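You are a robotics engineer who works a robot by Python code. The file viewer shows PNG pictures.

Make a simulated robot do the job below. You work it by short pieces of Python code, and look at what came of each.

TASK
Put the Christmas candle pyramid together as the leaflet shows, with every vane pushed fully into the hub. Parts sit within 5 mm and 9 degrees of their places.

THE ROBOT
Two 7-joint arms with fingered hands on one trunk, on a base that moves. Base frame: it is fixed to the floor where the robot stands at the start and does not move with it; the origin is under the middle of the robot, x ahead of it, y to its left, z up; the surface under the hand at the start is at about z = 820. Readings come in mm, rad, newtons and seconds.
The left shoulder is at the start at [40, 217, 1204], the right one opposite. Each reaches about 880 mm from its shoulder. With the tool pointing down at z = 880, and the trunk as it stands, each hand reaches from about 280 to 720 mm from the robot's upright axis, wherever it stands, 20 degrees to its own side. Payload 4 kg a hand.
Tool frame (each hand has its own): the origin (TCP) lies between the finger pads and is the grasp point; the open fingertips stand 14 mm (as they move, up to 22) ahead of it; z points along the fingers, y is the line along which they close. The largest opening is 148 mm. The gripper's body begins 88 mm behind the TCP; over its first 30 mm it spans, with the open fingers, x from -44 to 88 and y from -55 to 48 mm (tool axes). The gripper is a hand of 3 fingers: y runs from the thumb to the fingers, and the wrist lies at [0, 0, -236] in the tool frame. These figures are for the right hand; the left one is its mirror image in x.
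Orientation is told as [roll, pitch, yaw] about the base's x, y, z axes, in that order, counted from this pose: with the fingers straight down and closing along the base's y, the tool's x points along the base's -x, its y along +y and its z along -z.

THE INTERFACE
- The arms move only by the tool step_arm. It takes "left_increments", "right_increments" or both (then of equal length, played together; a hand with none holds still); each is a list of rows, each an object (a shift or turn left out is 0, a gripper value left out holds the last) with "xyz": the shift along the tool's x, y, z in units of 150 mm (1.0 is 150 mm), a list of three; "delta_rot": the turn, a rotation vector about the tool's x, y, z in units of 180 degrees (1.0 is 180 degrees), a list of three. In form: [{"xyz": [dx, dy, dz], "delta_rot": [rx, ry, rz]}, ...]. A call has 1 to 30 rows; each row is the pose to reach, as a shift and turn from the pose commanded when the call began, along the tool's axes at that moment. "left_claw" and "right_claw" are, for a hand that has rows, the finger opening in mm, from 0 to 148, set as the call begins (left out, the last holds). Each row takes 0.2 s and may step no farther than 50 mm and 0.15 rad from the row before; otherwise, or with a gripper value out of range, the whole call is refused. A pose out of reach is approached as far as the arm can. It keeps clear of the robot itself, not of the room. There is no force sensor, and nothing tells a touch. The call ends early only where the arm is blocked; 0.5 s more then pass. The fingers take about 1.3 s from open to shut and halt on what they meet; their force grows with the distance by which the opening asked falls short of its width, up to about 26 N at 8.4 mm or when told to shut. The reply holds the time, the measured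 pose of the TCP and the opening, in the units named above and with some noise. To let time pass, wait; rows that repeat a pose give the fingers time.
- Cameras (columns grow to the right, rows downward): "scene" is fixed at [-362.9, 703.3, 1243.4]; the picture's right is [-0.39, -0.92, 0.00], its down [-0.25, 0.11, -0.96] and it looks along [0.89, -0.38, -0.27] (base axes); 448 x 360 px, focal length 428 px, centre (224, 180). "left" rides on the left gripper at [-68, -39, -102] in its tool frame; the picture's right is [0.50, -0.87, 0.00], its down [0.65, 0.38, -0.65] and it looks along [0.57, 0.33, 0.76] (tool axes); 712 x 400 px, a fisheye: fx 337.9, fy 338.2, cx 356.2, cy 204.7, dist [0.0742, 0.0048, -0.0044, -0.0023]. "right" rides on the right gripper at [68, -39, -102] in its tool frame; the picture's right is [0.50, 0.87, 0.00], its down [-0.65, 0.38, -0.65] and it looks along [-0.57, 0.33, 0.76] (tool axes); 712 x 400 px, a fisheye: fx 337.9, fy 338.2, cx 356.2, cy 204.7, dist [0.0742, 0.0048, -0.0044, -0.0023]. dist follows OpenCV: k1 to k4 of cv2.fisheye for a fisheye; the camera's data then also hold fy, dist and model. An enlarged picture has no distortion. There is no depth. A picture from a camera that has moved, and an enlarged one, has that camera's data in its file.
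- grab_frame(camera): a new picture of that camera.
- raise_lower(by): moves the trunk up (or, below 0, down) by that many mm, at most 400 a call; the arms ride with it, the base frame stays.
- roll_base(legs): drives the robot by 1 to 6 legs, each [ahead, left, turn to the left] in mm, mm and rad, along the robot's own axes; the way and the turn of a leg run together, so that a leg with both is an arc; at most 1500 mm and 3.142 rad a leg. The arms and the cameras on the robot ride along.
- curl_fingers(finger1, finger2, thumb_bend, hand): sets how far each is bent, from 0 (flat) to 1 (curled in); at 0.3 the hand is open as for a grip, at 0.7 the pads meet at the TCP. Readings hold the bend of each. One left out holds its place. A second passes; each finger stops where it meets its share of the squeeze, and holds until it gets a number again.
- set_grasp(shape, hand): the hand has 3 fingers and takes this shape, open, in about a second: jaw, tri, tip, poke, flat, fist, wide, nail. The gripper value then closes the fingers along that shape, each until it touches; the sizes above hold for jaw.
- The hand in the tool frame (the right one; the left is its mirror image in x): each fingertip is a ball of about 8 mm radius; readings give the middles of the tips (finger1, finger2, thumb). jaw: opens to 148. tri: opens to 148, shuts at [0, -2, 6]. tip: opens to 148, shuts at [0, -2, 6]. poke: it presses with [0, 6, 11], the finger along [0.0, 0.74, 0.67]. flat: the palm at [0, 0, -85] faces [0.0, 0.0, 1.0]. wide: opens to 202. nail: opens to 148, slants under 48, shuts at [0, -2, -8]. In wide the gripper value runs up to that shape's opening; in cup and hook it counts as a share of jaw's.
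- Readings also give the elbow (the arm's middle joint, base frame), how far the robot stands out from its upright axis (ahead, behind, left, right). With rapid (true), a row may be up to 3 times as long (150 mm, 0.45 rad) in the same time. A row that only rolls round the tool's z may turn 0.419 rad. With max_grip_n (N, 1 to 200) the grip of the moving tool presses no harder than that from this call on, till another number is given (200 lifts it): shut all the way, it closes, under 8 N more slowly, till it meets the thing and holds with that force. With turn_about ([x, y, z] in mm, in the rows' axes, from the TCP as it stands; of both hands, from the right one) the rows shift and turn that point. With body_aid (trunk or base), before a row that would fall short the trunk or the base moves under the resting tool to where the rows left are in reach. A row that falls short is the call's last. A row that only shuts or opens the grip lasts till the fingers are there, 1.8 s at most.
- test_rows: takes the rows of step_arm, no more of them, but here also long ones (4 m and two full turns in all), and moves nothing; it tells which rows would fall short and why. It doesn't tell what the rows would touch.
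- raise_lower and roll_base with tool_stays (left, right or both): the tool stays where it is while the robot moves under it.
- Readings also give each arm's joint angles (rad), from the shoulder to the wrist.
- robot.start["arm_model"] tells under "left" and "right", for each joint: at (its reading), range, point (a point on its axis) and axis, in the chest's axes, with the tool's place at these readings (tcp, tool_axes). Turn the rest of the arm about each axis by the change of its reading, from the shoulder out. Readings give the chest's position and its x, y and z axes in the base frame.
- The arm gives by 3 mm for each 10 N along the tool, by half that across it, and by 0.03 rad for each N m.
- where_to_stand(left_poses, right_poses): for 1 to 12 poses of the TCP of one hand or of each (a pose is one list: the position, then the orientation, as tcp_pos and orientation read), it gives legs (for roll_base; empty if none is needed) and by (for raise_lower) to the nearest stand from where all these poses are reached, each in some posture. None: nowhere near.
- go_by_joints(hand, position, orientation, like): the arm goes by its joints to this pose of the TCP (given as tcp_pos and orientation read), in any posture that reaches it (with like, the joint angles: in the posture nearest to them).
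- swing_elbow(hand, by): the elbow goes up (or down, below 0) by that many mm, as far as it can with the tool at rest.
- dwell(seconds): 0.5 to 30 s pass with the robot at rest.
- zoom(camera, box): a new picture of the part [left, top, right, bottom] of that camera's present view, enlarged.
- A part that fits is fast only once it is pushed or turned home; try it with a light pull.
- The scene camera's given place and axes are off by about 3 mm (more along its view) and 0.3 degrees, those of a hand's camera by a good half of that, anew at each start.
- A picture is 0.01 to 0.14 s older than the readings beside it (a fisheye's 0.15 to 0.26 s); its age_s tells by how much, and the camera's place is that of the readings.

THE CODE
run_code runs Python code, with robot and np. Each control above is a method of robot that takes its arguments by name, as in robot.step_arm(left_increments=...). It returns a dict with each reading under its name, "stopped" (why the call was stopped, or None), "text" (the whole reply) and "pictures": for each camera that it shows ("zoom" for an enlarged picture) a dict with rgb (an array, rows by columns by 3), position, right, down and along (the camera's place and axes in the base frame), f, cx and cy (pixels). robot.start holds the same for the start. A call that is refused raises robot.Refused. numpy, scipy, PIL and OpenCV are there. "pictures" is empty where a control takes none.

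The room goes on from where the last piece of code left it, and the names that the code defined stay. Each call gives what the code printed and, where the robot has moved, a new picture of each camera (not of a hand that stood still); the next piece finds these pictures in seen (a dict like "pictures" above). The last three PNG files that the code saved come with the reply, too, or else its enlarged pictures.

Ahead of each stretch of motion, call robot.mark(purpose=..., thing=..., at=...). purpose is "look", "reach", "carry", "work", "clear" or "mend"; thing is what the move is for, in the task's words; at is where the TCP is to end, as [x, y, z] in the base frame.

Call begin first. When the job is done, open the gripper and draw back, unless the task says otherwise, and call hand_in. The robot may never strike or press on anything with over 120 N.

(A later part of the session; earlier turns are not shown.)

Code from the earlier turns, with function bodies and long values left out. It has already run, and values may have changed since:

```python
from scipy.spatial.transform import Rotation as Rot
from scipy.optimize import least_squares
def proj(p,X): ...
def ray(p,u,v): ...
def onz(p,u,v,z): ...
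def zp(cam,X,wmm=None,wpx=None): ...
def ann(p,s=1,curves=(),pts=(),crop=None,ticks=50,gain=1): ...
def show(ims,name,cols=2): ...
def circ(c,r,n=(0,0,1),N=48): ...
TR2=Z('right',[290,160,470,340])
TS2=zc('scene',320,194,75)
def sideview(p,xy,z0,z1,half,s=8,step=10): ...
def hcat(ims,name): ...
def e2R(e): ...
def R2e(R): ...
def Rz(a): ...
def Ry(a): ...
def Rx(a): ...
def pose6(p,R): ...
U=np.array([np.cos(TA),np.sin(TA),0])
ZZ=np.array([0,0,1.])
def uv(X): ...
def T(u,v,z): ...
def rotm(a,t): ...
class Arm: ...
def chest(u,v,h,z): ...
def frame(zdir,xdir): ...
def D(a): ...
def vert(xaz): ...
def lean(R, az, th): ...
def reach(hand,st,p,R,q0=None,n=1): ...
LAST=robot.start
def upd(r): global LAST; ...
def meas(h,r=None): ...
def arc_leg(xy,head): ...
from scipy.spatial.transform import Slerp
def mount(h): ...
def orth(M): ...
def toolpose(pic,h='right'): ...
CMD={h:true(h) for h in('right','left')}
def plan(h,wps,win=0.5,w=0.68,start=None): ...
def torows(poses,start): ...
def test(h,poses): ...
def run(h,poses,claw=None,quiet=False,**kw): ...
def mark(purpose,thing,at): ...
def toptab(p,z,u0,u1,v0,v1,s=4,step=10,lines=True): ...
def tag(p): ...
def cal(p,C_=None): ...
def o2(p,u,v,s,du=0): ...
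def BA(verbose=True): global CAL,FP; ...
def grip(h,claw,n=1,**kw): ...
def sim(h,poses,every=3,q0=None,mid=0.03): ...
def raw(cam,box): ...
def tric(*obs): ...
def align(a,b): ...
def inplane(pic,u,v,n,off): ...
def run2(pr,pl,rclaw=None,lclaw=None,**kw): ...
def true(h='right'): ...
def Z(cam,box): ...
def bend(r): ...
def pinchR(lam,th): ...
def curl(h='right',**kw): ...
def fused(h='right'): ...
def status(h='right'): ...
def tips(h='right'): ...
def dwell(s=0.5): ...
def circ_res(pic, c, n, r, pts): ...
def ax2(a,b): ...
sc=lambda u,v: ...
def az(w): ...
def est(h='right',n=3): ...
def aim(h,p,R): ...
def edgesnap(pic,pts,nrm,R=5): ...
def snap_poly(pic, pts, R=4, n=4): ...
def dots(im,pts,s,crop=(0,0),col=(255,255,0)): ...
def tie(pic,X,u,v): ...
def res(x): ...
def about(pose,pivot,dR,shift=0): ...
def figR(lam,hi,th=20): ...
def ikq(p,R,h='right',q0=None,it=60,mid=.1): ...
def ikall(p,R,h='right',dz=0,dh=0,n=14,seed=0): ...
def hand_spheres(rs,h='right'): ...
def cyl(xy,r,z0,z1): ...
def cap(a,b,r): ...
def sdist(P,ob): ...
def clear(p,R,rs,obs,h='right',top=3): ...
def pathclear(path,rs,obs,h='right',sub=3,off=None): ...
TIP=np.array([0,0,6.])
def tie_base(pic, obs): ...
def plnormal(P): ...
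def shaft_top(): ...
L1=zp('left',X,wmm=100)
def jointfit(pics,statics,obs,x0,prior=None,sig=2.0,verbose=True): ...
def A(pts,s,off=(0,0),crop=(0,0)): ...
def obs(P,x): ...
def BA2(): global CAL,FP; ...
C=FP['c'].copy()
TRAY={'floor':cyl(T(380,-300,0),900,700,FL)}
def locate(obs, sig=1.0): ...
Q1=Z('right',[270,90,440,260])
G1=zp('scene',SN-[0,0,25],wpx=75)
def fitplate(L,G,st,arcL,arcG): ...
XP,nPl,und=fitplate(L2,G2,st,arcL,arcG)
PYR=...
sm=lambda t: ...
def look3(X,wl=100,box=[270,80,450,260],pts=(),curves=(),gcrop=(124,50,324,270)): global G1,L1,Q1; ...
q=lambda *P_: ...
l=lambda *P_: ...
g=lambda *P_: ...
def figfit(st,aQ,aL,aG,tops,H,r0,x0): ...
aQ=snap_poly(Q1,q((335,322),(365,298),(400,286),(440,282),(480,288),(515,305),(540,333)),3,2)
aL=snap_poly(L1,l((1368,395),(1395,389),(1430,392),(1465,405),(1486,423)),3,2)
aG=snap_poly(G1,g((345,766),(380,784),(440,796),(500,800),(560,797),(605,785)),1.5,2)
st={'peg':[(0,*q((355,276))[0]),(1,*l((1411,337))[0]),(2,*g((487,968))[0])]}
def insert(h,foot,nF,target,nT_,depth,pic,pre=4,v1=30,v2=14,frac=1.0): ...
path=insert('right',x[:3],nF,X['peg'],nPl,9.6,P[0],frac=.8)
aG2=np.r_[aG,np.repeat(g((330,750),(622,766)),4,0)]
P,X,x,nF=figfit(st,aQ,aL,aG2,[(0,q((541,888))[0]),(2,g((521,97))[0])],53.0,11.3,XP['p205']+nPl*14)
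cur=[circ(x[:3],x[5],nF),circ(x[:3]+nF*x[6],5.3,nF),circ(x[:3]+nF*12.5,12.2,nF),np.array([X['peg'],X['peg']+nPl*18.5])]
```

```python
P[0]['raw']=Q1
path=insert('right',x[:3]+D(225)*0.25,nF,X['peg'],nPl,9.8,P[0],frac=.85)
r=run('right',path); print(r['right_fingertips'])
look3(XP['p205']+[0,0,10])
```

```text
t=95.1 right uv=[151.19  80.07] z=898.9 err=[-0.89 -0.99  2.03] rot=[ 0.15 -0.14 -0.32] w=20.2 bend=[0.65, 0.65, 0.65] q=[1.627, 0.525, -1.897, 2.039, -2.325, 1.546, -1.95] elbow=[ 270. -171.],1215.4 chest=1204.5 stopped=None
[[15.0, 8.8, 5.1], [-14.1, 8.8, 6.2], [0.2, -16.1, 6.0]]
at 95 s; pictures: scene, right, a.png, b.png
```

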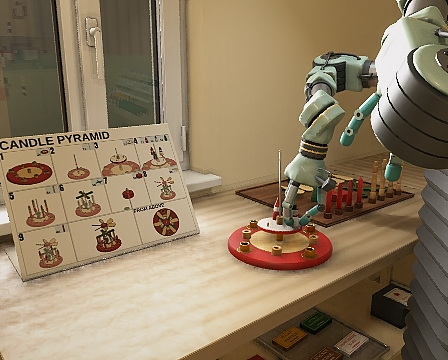

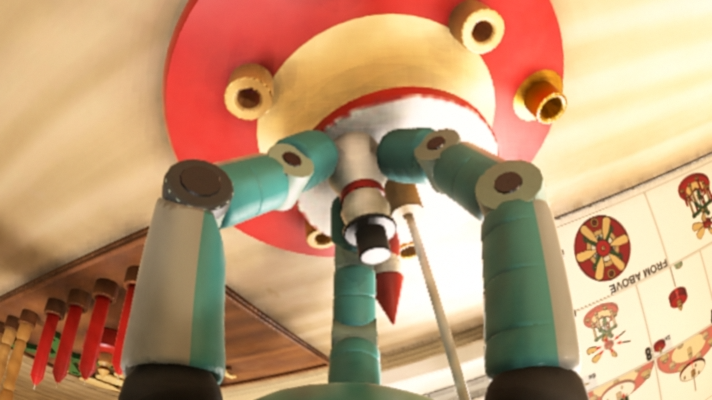

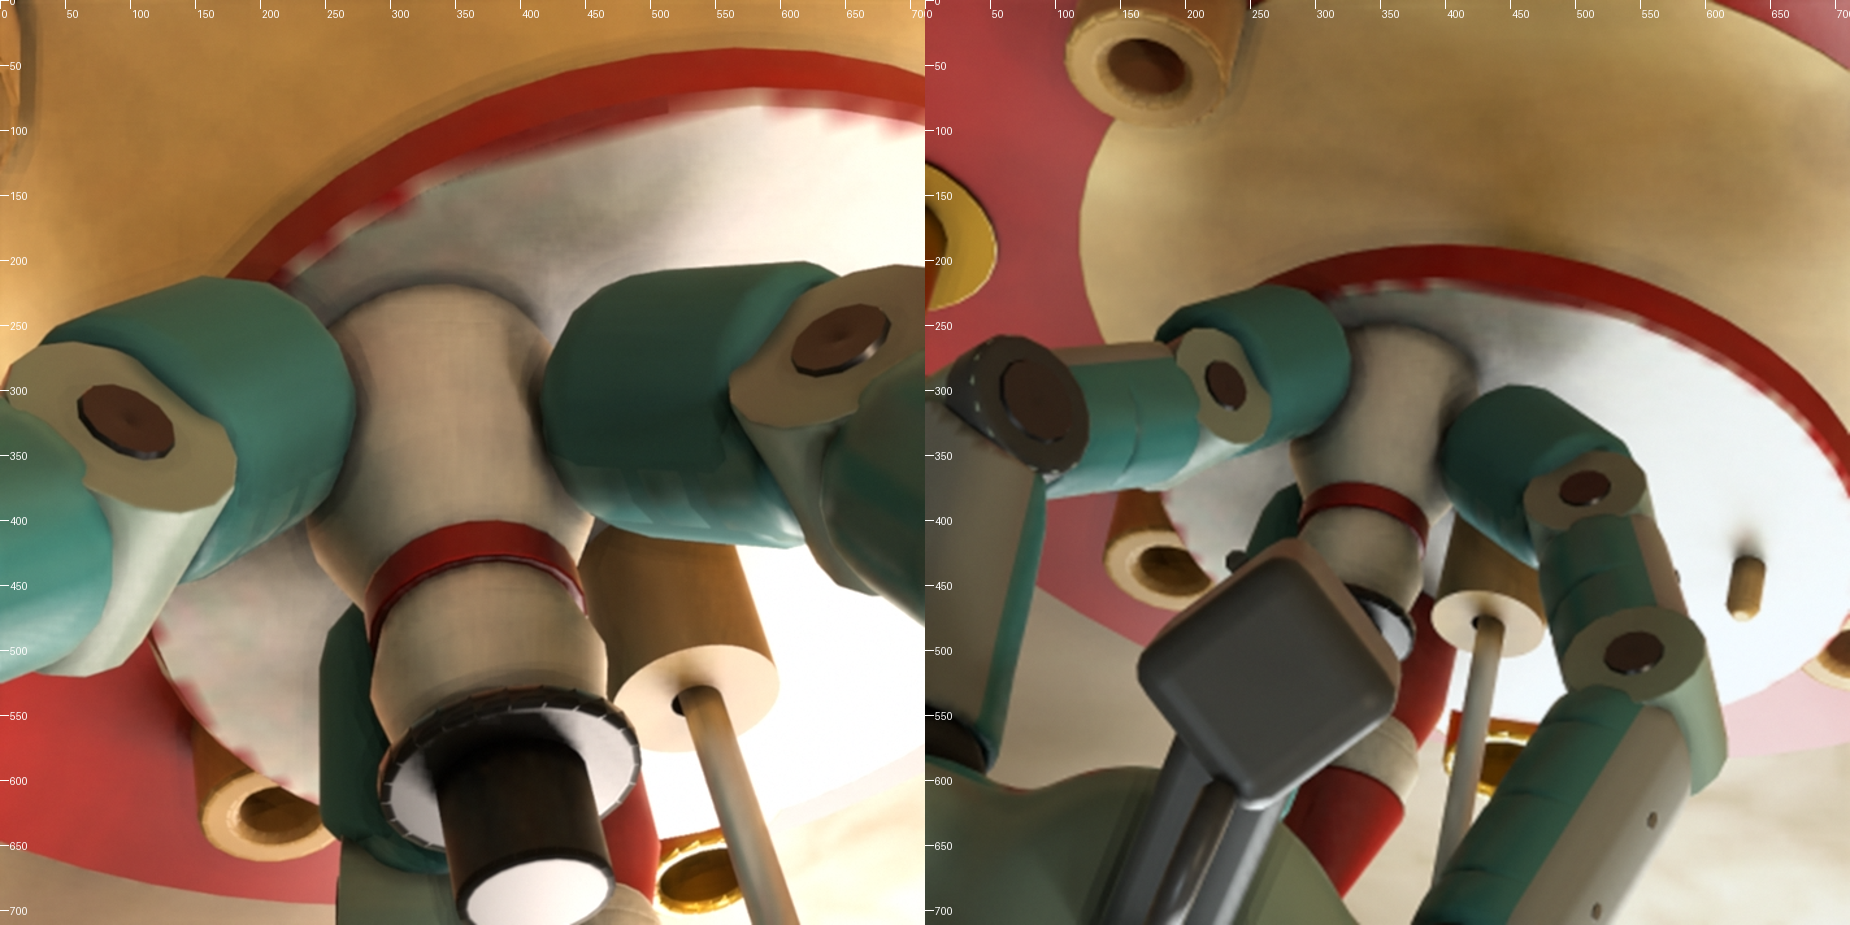

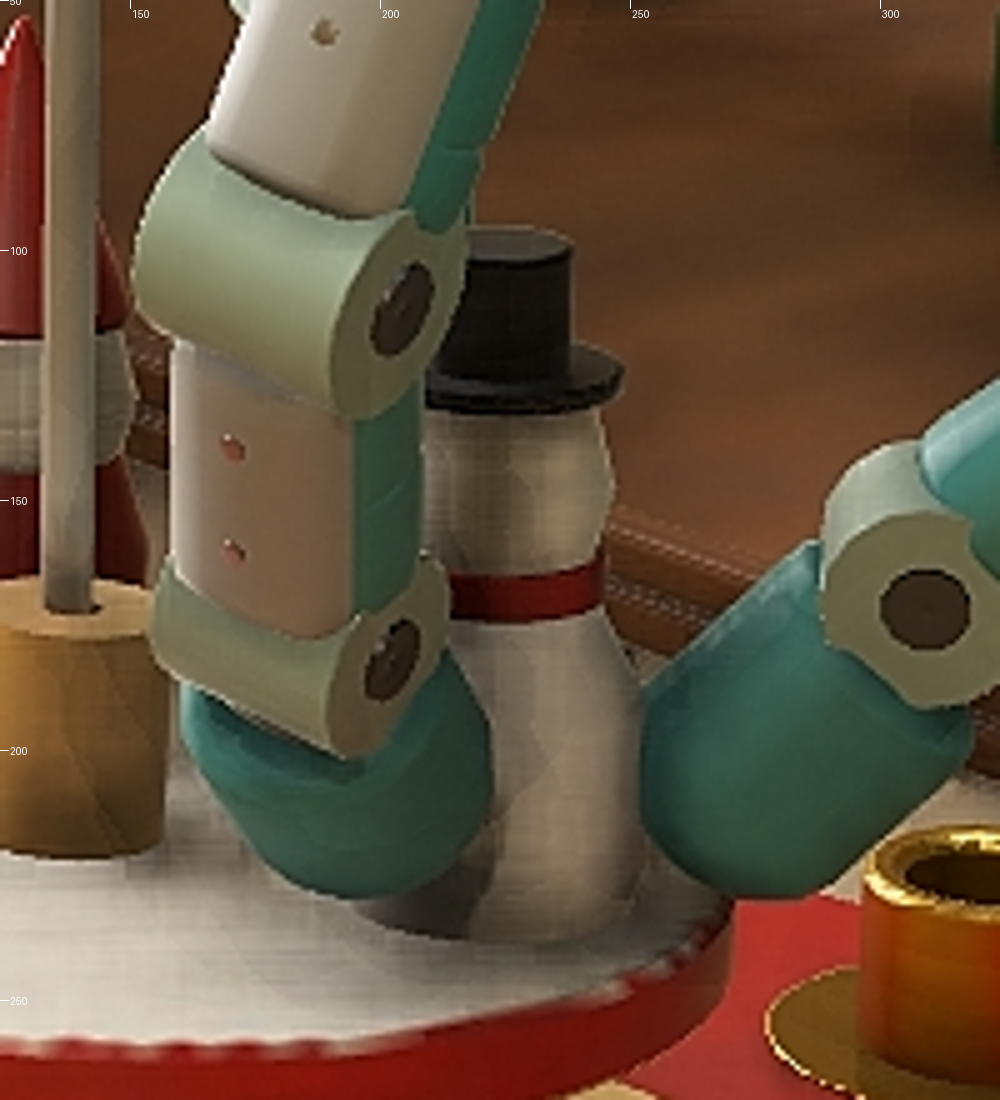

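```python
Ts=cal(TS2); Tr=cal(TR2)
aS=A([(512,668),(540,680),(578,684),(615,680),(645,668)],3); aR=A([(428,705),(445,686),(480,679),(515,686),(533,705)],2)
s=least_squares(lambda x:circ_res(Ts,np.r_[x[:2],825],ZZ,11.8,aS)+circ_res(Tr,np.r_[x[:2],825],ZZ,11.8,aR)+list(proj(Ts,x)[0]-[596/3,350/3]),T(352,-221,882)); TRE=s.x; print(uv(TRE),TRE[2],np.round(s.fun,1))
p,R=CMD['right']
mark('clear','snowman figure',p+[0,0,60])
grip('right',32,quiet=True)
Rtr=lean(vert(352),82,17); gp,gR=aim('right',np.r_[TRE[:2],842.5]-Rtr@TIP,Rtr)
Sm=Slerp([0,1],Rot.from_matrix([R,gR])); sm=lambda t:Sm(t).as_matrix()
path=plan('right',[(p+ZZ*52+D(205)*1,R,120),(p+[0,0,80]+D(225)*40,R,170),(T(230,-75,985),sm(.4),200),(gp+[0,0,115]-U*20,sm(.92),200),(gp+[0,0,70],gR,160),(gp+[0,0,28],gR,90)],w=.73)
PYR['snow']=cap(X['peg']+ZZ*2,X['peg']+ZZ*35,11); PYR['shaft']=cyl(C,8,900,1054)
print(len(path),pathclear(path,24,{**PYR,**TRAY,'tree':cap(TRE-ZZ*45,TRE-ZZ*18,10)})); sim('right',path,5); r=test('right',path)
```

```text
[ 352.73 -223.21] 882.2540517706436 [ 1.7  1.3  1.6  2.2 -1.3  1.7  1.2  1.4  0.  -0.7 -1.6 -0.1]
26 [(-2.4, 'shaft', 'body', 0), (2.1, 'snow', 'f2t', 2), (4.3, 'tree', 'tht', 25), (9.6, 'santa', 'f2m', 0), (10.4, 'boss', 'f2t', 0)]
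0 [152.  81.] 902.0 [ 1.63  0.52 -1.9   2.01 -2.3   1.53 -1.98] e 0.0 elb [ 268. -169.] 1215.0 wr [118.  52.] 1133.0
5 [141.  33.] 978.0 [ 1.8   0.6  -1.85  2.21 -2.2   1.68 -1.82] e 0.0 elb [ 272. -201.] 1271.0 wr [101.  11.] 1209.0
10 [217. -60.] 984.0 [ 1.85  0.85 -1.91  2.23 -2.24  1.86 -1.46] e 0.0 elb [ 284. -291.] 1269.0 wr [166. -44.] 1213.0
15 [ 279. -143.] 974.0 [ 1.86  1.05 -1.96  2.11 -2.27  2.   -1.15] e 0.0 elb [ 280. -364.] 1253.0 wr [243. -91.] 1201.0
20 [ 338. -217.] 949.0 [ 1.79  1.2  -1.96  1.86 -2.27  2.04 -0.86] e 0.0 elb [ 269. -414.] 1229.0 wr [ 337. -148.] 1175.0
25 [ 354. -220.] 875.0 [ 1.57  1.16 -1.92  1.7  -2.23  1.84 -0.67] e 0.0 elb [ 274. -399.] 1195.0 wr [ 364. -152.] 1100.0
26 rows: every row is in reach
right fingertips at the last pose, as now bent (base frame): [[712.0, -63.0, 874.0], [671.0, -68.0, 873.0], [688.0, -31.0, 863.0]]
at 96 s; pictures: scene, right
```

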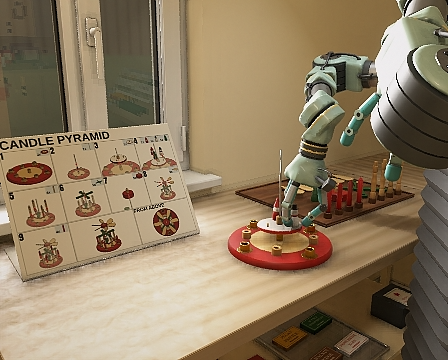

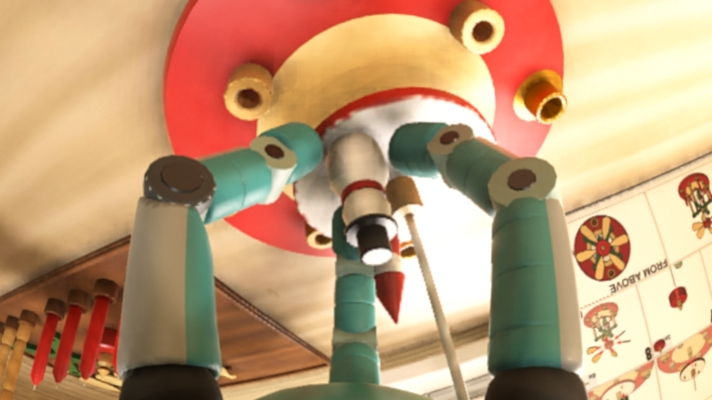

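```python
mark('reach','tree figure',gp)
r=run('right',path)
true('left'); Q1=Z('right',[260,50,440,230]); G1=zp('scene',TRE-[0,0,20],wpx=75)
L2=zp('left',C+[0,0,35],wmm=150); G2=zp('scene',C+[0,0,35],wpx=75)
cur=[circ(np.r_[TRE[:2],825],11.8)]
show([ann(cal(Q1),1.3,curves=cur,pts=[TRE]),ann(cal(G1),2,pts=[TRE],curves=cur)],'a.png'); show([ann(cal(L2),1.3),ann(cal(G2),2)],'b.png')
```

```text
t=102.6 right uv=[ 352.99 -221.51] z=876.8 err=[-1.05 -1.4   2.07] rot=[0.01 0.06 0.11] w=32.1 bend=[0.61, 0.61, 0.61] q=[1.545, 1.185, -1.869, 1.737, -2.264, 1.881, -0.677] elbow=[ 270. -407.],1192.5 chest=1205.3 stopped=None
at 103 s; pictures: scene, right, a.png, b.png
```

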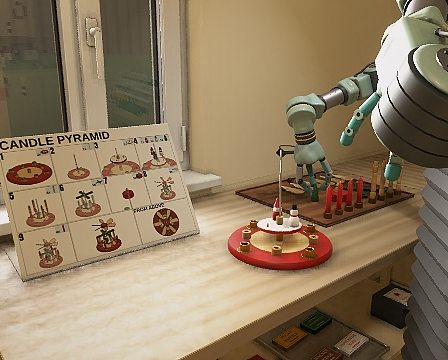

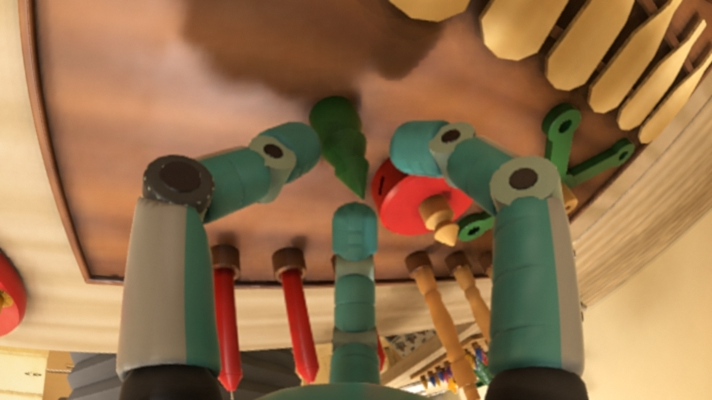

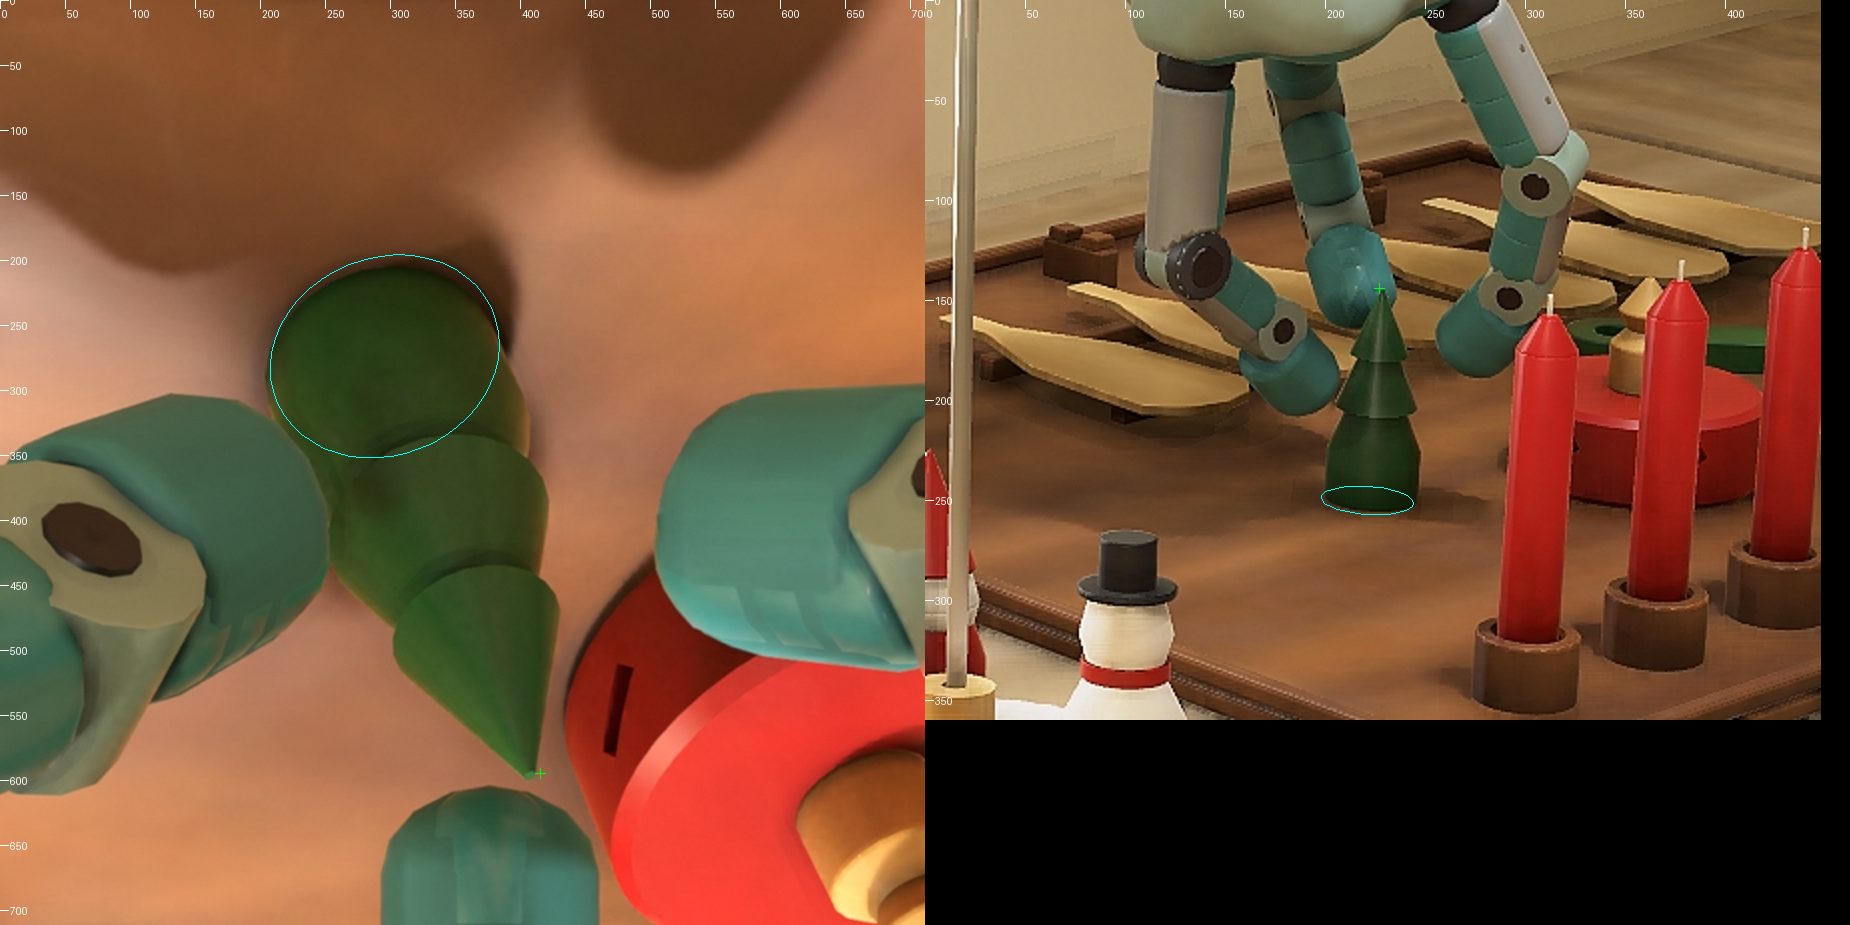

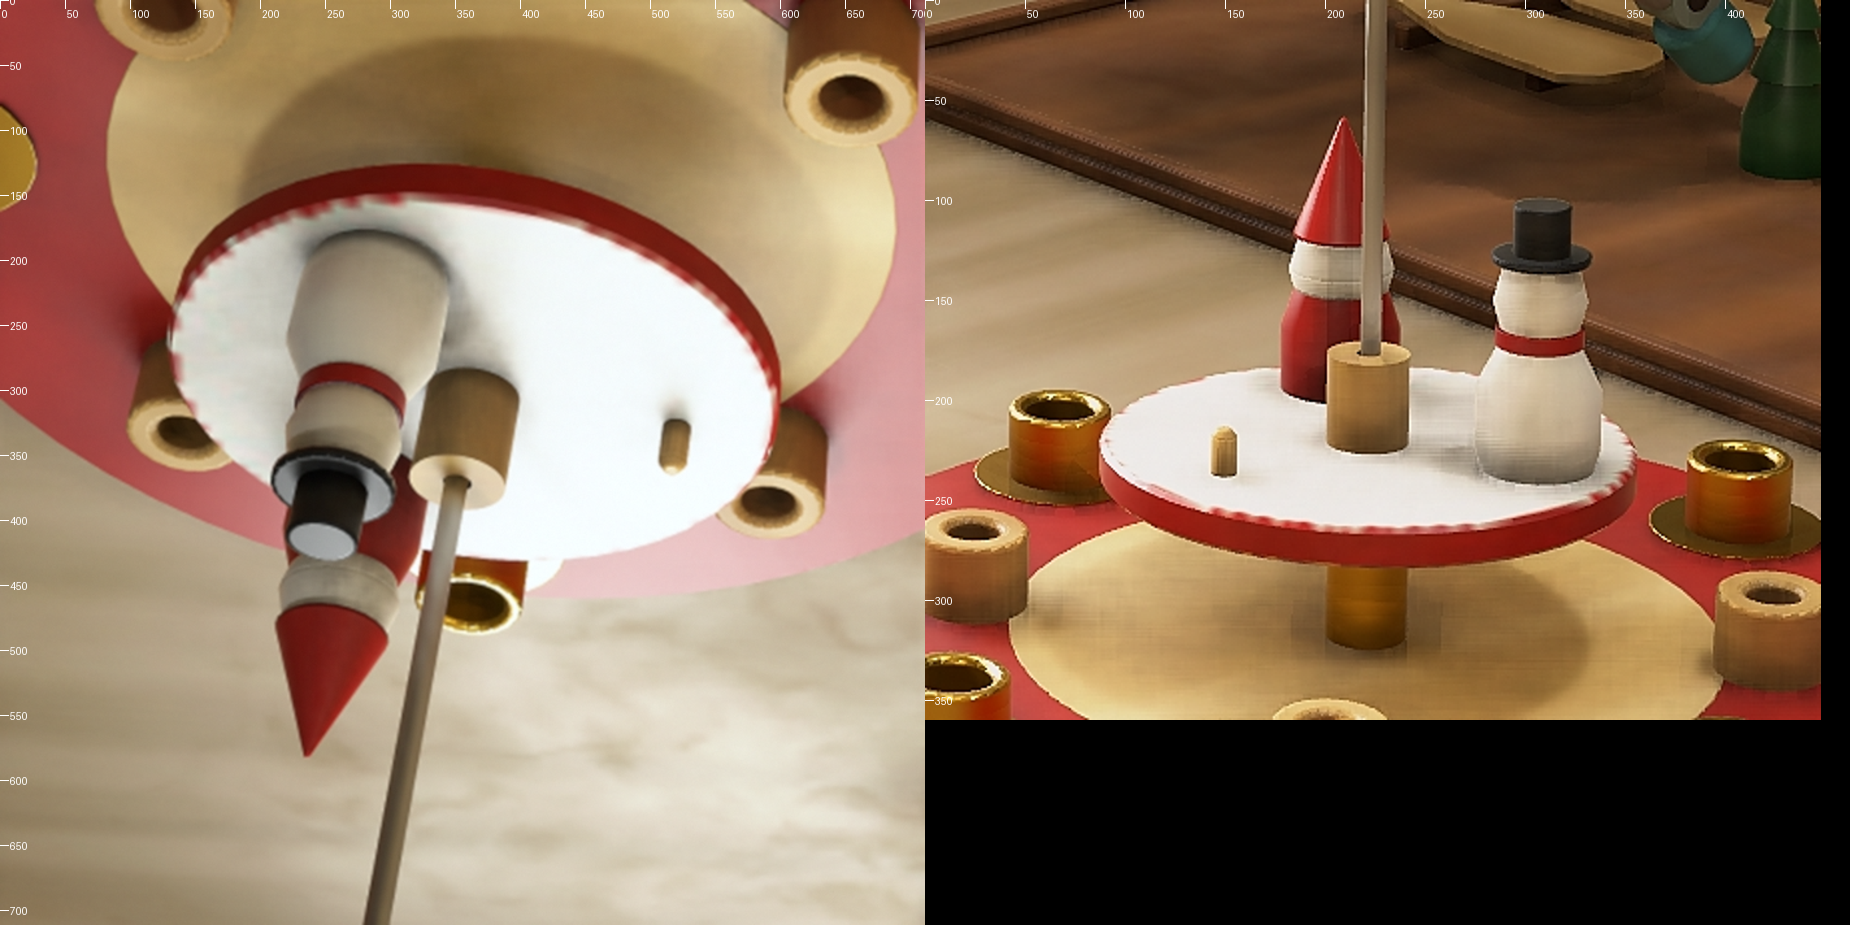

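```python
Xt,e=tric((Q1,530/1.3,776/1.3),(G1,(1382-925)/2,288/2)); print(uv(Xt),Xt[2],e, uv(TRE),TRE[2])
o_,d_=ray(cal(Q1),530/1.3,776/1.3); print('onz',uv(onz(cal(Q1),530/1.3,776/1.3,882.25)))
pt,Rt=toolpose(Q1); print('tool',uv(pt),pt[2], 'fused',uv(fused()[0]),fused()[0][2]); print('cmd',uv(CMD['right'][0]),CMD['right'][0][2],'gp',uv(gp),gp[2])
Lp=lambda pts:A(pts,1.3); Gp=lambda pts:A(pts,2,(925,0))
stp={'boss':[(0,*Lp((457,482))),(1,*Gp((1368,352)))],'peg':[(0,*Lp((674,468))),(1,*Gp((1224,428)))],'santa':[(0,*Lp((307,756))),(1,*Gp((1344,118)))],'snow':[(0,*Lp((323,542))),(1,*Gp((1543,205)))]}
arcL=snap_poly(L2,Lp([(190,268),(240,212),(320,174),(420,163),(520,177),(620,210),(700,258),(760,322)]),R=3)
arcG=snap_poly(G2,Gp([(1108,490),(1160,530),(1250,556),(1370,568),(1480,562),(1570,541),(1627,503)]),R=3)
XP,nPl,und=fitplate(L2,G2,stp,arcL,arcG)
for k,v in XP.items(): print(k,uv(v),v[2].round(1))
show([ann(cal(Q1),1.3,pts=[Xt]),ann(cal(L2),1.3,curves=[circ(und,51.5,nPl)],pts=list(XP.values()))],'a.png')
```

```text
[ 352.06 -222.83] 882.3550168306887 [0.4 0.4] [ 352.73 -223.21] 882.2540517706436
onz [ 352.39 -222.46]
tool [ 353.15 -220.69] 875.7448258061457 fused [ 352.99 -221.51] 876.8224129030729
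cmd [ 354.36 -220.42] 874.7522240273648 gp [ 354.36 -220.42] 846.7522240273648
rms 0.97 max 3.8 shifts [-2.    1.29  0.96  2.   -1.29 -0.96]
tilt 3.3 az 334.0 und [181.99  97.77] 870.5
boss [183.1  97.3] 896.3
peg [185.4  132.96] 888.3
santa [213.62  75.74] 932.2
snow [153.    82.56] 931.7
at 103 s; pictures: a.png
```

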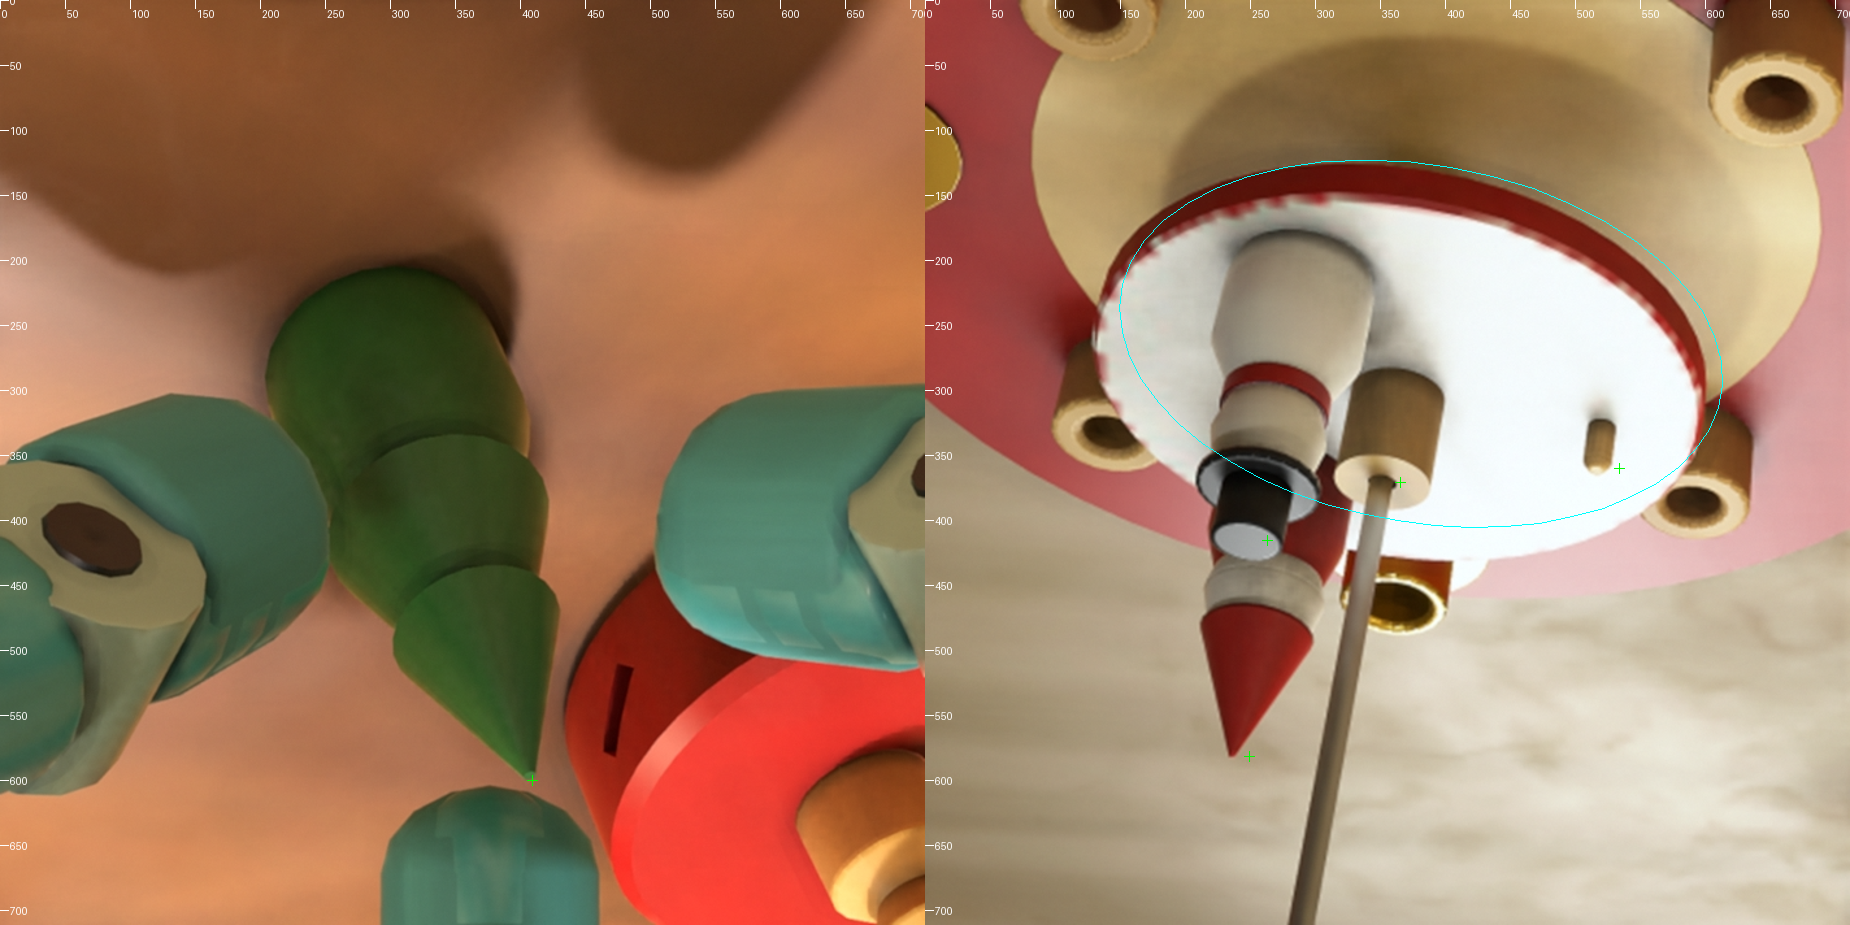

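```python
pt,Rt=toolpose(Q1); tc=pt+Rt@TIP
tgt_=T(352.3,-222.6,842.5); d=tgt_-tc; print(d, uv(tc))
p,R=CMD['right']; gp2=p+d+[0,0,-0.4]
path=plan('right',[(gp2,R,60)],win=.4)
print(len(path),pathclear(path,24,TRAY))
mark('reach','tree figure',gp2)
run('right',path)
grip('right',0)
print(LAST['right_fingertips'])
Q1=Z('right',[270,80,450,260]); G1=zp('scene',TRE-[0,0,25],wpx=75)
show([ann(cal(Q1),1.3),ann(cal(G1),2)],'a.png')
```

```text
[ -0.56  -0.31 -27.51] [ 352.92 -222.43]
5 [(2.4, 'floor', 'tht', 4), (22.6, 'hub', 'f2t', 4), (44.8, 'knob', 'f2d', 3), (59.9, 'cand2', 'f2m', 3), (65.9, 'wick2', 'f2m', 3)]
t=103.9 right uv=[ 351.9  -221.47] z=847.9 err=[-1.57 -1.32  1.07] rot=[-0.03  0.11  0.12] w=32.1 bend=[0.61, 0.61, 0.61] q=[1.47, 1.166, -1.861, 1.707, -2.257, 1.805, -0.639] elbow=[ 275. -402.],1180.5 chest=1205.3 stopped=None
t=105.2 right uv=[ 351.94 -221.24] z=847.4 err=[-1.59 -1.09  0.57] rot=[0.05 0.1  0.13] w=21.6 bend=[0.65, 0.66, 0.64] q=[1.47, 1.166, -1.861, 1.705, -2.257, 1.803, -0.637] elbow=[ 275. -402.],1180.5 chest=1205.3 stopped=None
[[15.7, 8.6, 5.0], [-14.1, 8.2, 4.9], [-0.6, -17.4, 5.4]]
at 105 s; pictures: scene, right, a.png
```

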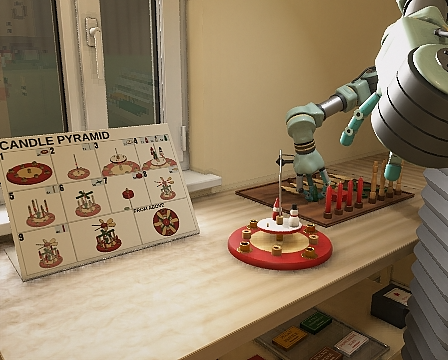

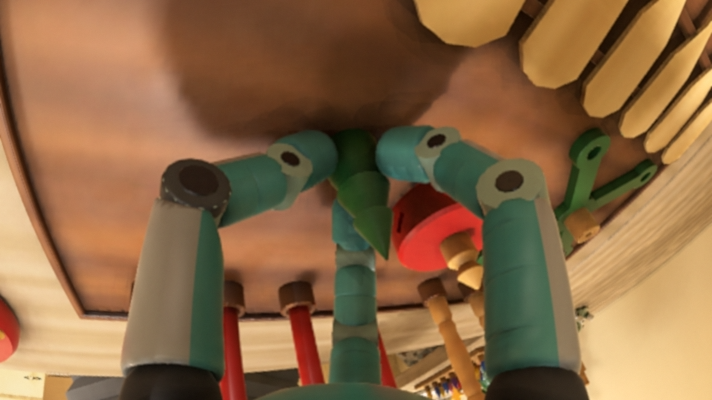

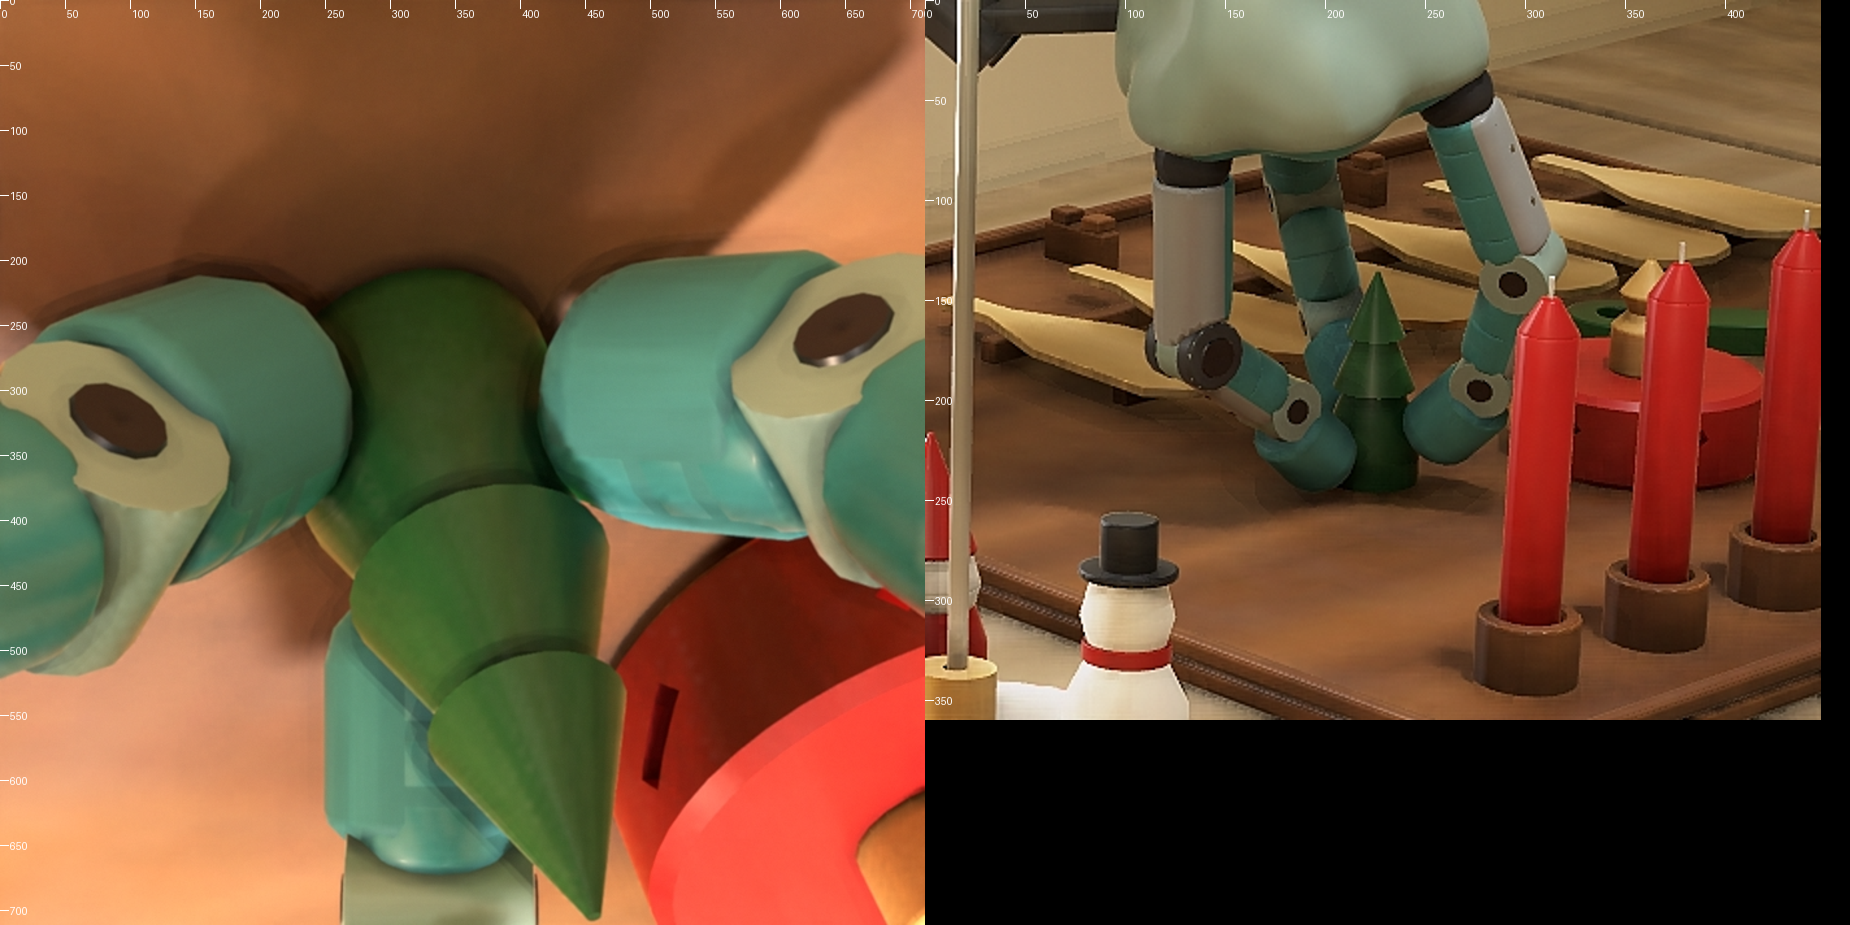

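```python
p,R=CMD['right']; foot0=T(352.3,-222.6,825)
ph,Rh=about((p,R),foot0,align(ZZ,nPl),XP['peg']+14*nPl-foot0)
print(uv(ph),ph[2])
PYR['shaft']=cap(und,und+nPl*185,2.5)
PYR['santa']=cap(XP['santa']-nPl*45,XP['santa']-nPl*8,11); PYR['snow']=cap(XP['snow']-nPl*45,XP['snow']-nPl*8,11)
w=[(p+[0,0,25],R,120),(T(335,-120,925),R,260),(T(285,120,945),Rh,280),(T(232,178,ph[2]+10),Rh,200),(ph+D(75)*14+[0,0,3],Rh,120),(ph,Rh,50)]
path=plan('right',w,win=.6); print(len(path))
print(pathclear(path,18,PYR)); print(pathclear(path,18,TRAY))
sim('right',path,3); test('right',path)
```

```text
[188.72 134.07] 924.0127229020347
17
[(16.6, 'shaft', 'body', 16), (23.7, 'santa', 'f1d', 16), (24.4, 'snow', 'f2d', 16), (27.5, 'boss', 'f1t', 16), (48.2, 'plate', 'f1t', 16)]
[(4.7, 'floor', 'tht', 0), (24.7, 'hub', 'f2d', 0), (47.0, 'knob', 'f2d', 0), (56.7, 'cand1', 'f2m', 3), (58.3, 'cand0', 'f2m', 4)]
0 [ 354. -221.] 851.0 [ 1.47  1.15 -1.86  1.68 -2.25  1.81 -0.65] e 0.0 elb [ 275. -396.] 1180.0 wr [ 363. -152.] 1076.0
3 [ 342. -160.] 902.0 [ 1.59  1.04 -1.85  1.68 -2.23  1.96 -0.64] e 0.0 elb [ 286. -353.] 1201.0 wr [352. -92.] 1127.0
6 [313. -15.] 934.0 [ 1.62  0.67 -1.81  1.41 -2.13  2.03 -0.6 ] e 0.0 elb [ 283. -220.] 1213.0 wr [328.  51.] 1159.0
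9 [272. 125.] 941.0 [ 1.6   0.25 -1.83  0.89 -2.04  2.07 -0.73] e 0.0 elb [221. -79.] 1210.0 wr [293. 188.] 1167.0
12 [211. 161.] 930.0 [ 1.58  0.15 -1.81  0.92 -2.02  2.04 -0.58] e 0.0 elb [198. -50.] 1202.0 wr [232. 224.] 1156.0
15 [189. 136.] 924.0 [ 1.58  0.24 -1.79  1.17 -2.01  2.   -0.4 ] e 0.0 elb [219. -76.] 1202.0 wr [210. 199.] 1151.0
16 [189. 134.] 924.0 [ 1.58  0.24 -1.79  1.18 -2.01  1.99 -0.39] e 0.0 elb [220. -77.] 1202.0 wr [210. 197.] 1150.0
17 rows: every row is in reach
right fingertips at the last pose, as now bent (base frame): [[460.0, 242.0, 923.0], [430.0, 240.0, 924.0], [441.0, 265.0, 916.0]]
at 105 s; pictures: scene
```

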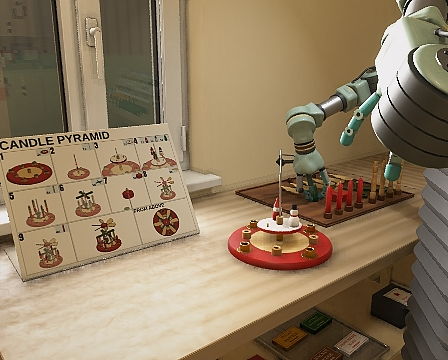

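```python
dp,dR=est()
print(clear(ph+dp-nPl*24,Rh,24,PYR))
mark('carry','tree figure',ph-nPl*23.6)
run('right',path)
footp=XP['peg']+14*nPl
look3(XP['peg']+8*nPl,wl=100,pts=[XP['peg']],curves=[circ(footp,11.8,nPl)])
```

```text
[(15.0, 'boss', 'f1t'), (16.6, 'shaft', 'body'), (19.4, 'santa', 'f1m')]
Traceback (most recent call last):
  File "code92", line 4, in <module>
    run('right',path)
    ~~~^^^^^^^^^^^^^^
  File "code20", line 42, in run
    r=upd(robot.step_arm(**a))
          ~~~~~~~~~~~~~~^^^^^
Refused: row 6 steps farther than a row can; nothing moved
at 105 s; pictures: scene
```

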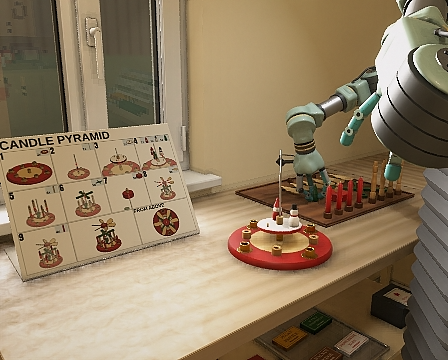

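```python
w=[(p+[0,0,25],R,120),(T(335,-120,925),R,235),(T(285,120,945),Rh,240),(T(232,178,ph[2]+10),Rh,200),(ph+D(75)*14+[0,0,3],Rh,120),(ph,Rh,50)]
path=plan('right',w,win=.6); print(len(path))
print(pathclear(path,18,PYR))
mark('carry','tree figure',ph-nPl*23.6)
run('right',path)
footp=XP['peg']+14*nPl
look3(XP['peg']+8*nPl,wl=100,pts=[XP['peg']],curves=[circ(footp,11.8,nPl)])
```

```text
18
[(16.6, 'shaft', 'body', 17), (23.7, 'santa', 'f1d', 17), (24.4, 'snow', 'f2d', 17), (27.5, 'boss', 'f1t', 17), (48.2, 'plate', 'f1t', 17)]
t=109.9 right uv=[187.69 133.88] z=926.1 err=[-0.95 -0.44  2.09] rot=[ 0.2  -0.04  0.02] w=20.1 bend=[0.65, 0.66, 0.65] q=[1.531, 0.269, -1.684, 1.23, -2.136, 2.077, -0.393] elbow=[228. -82.],1188.6 chest=1210.2 stopped=None
at 110 s; pictures: scene, right, a.png, b.png
```

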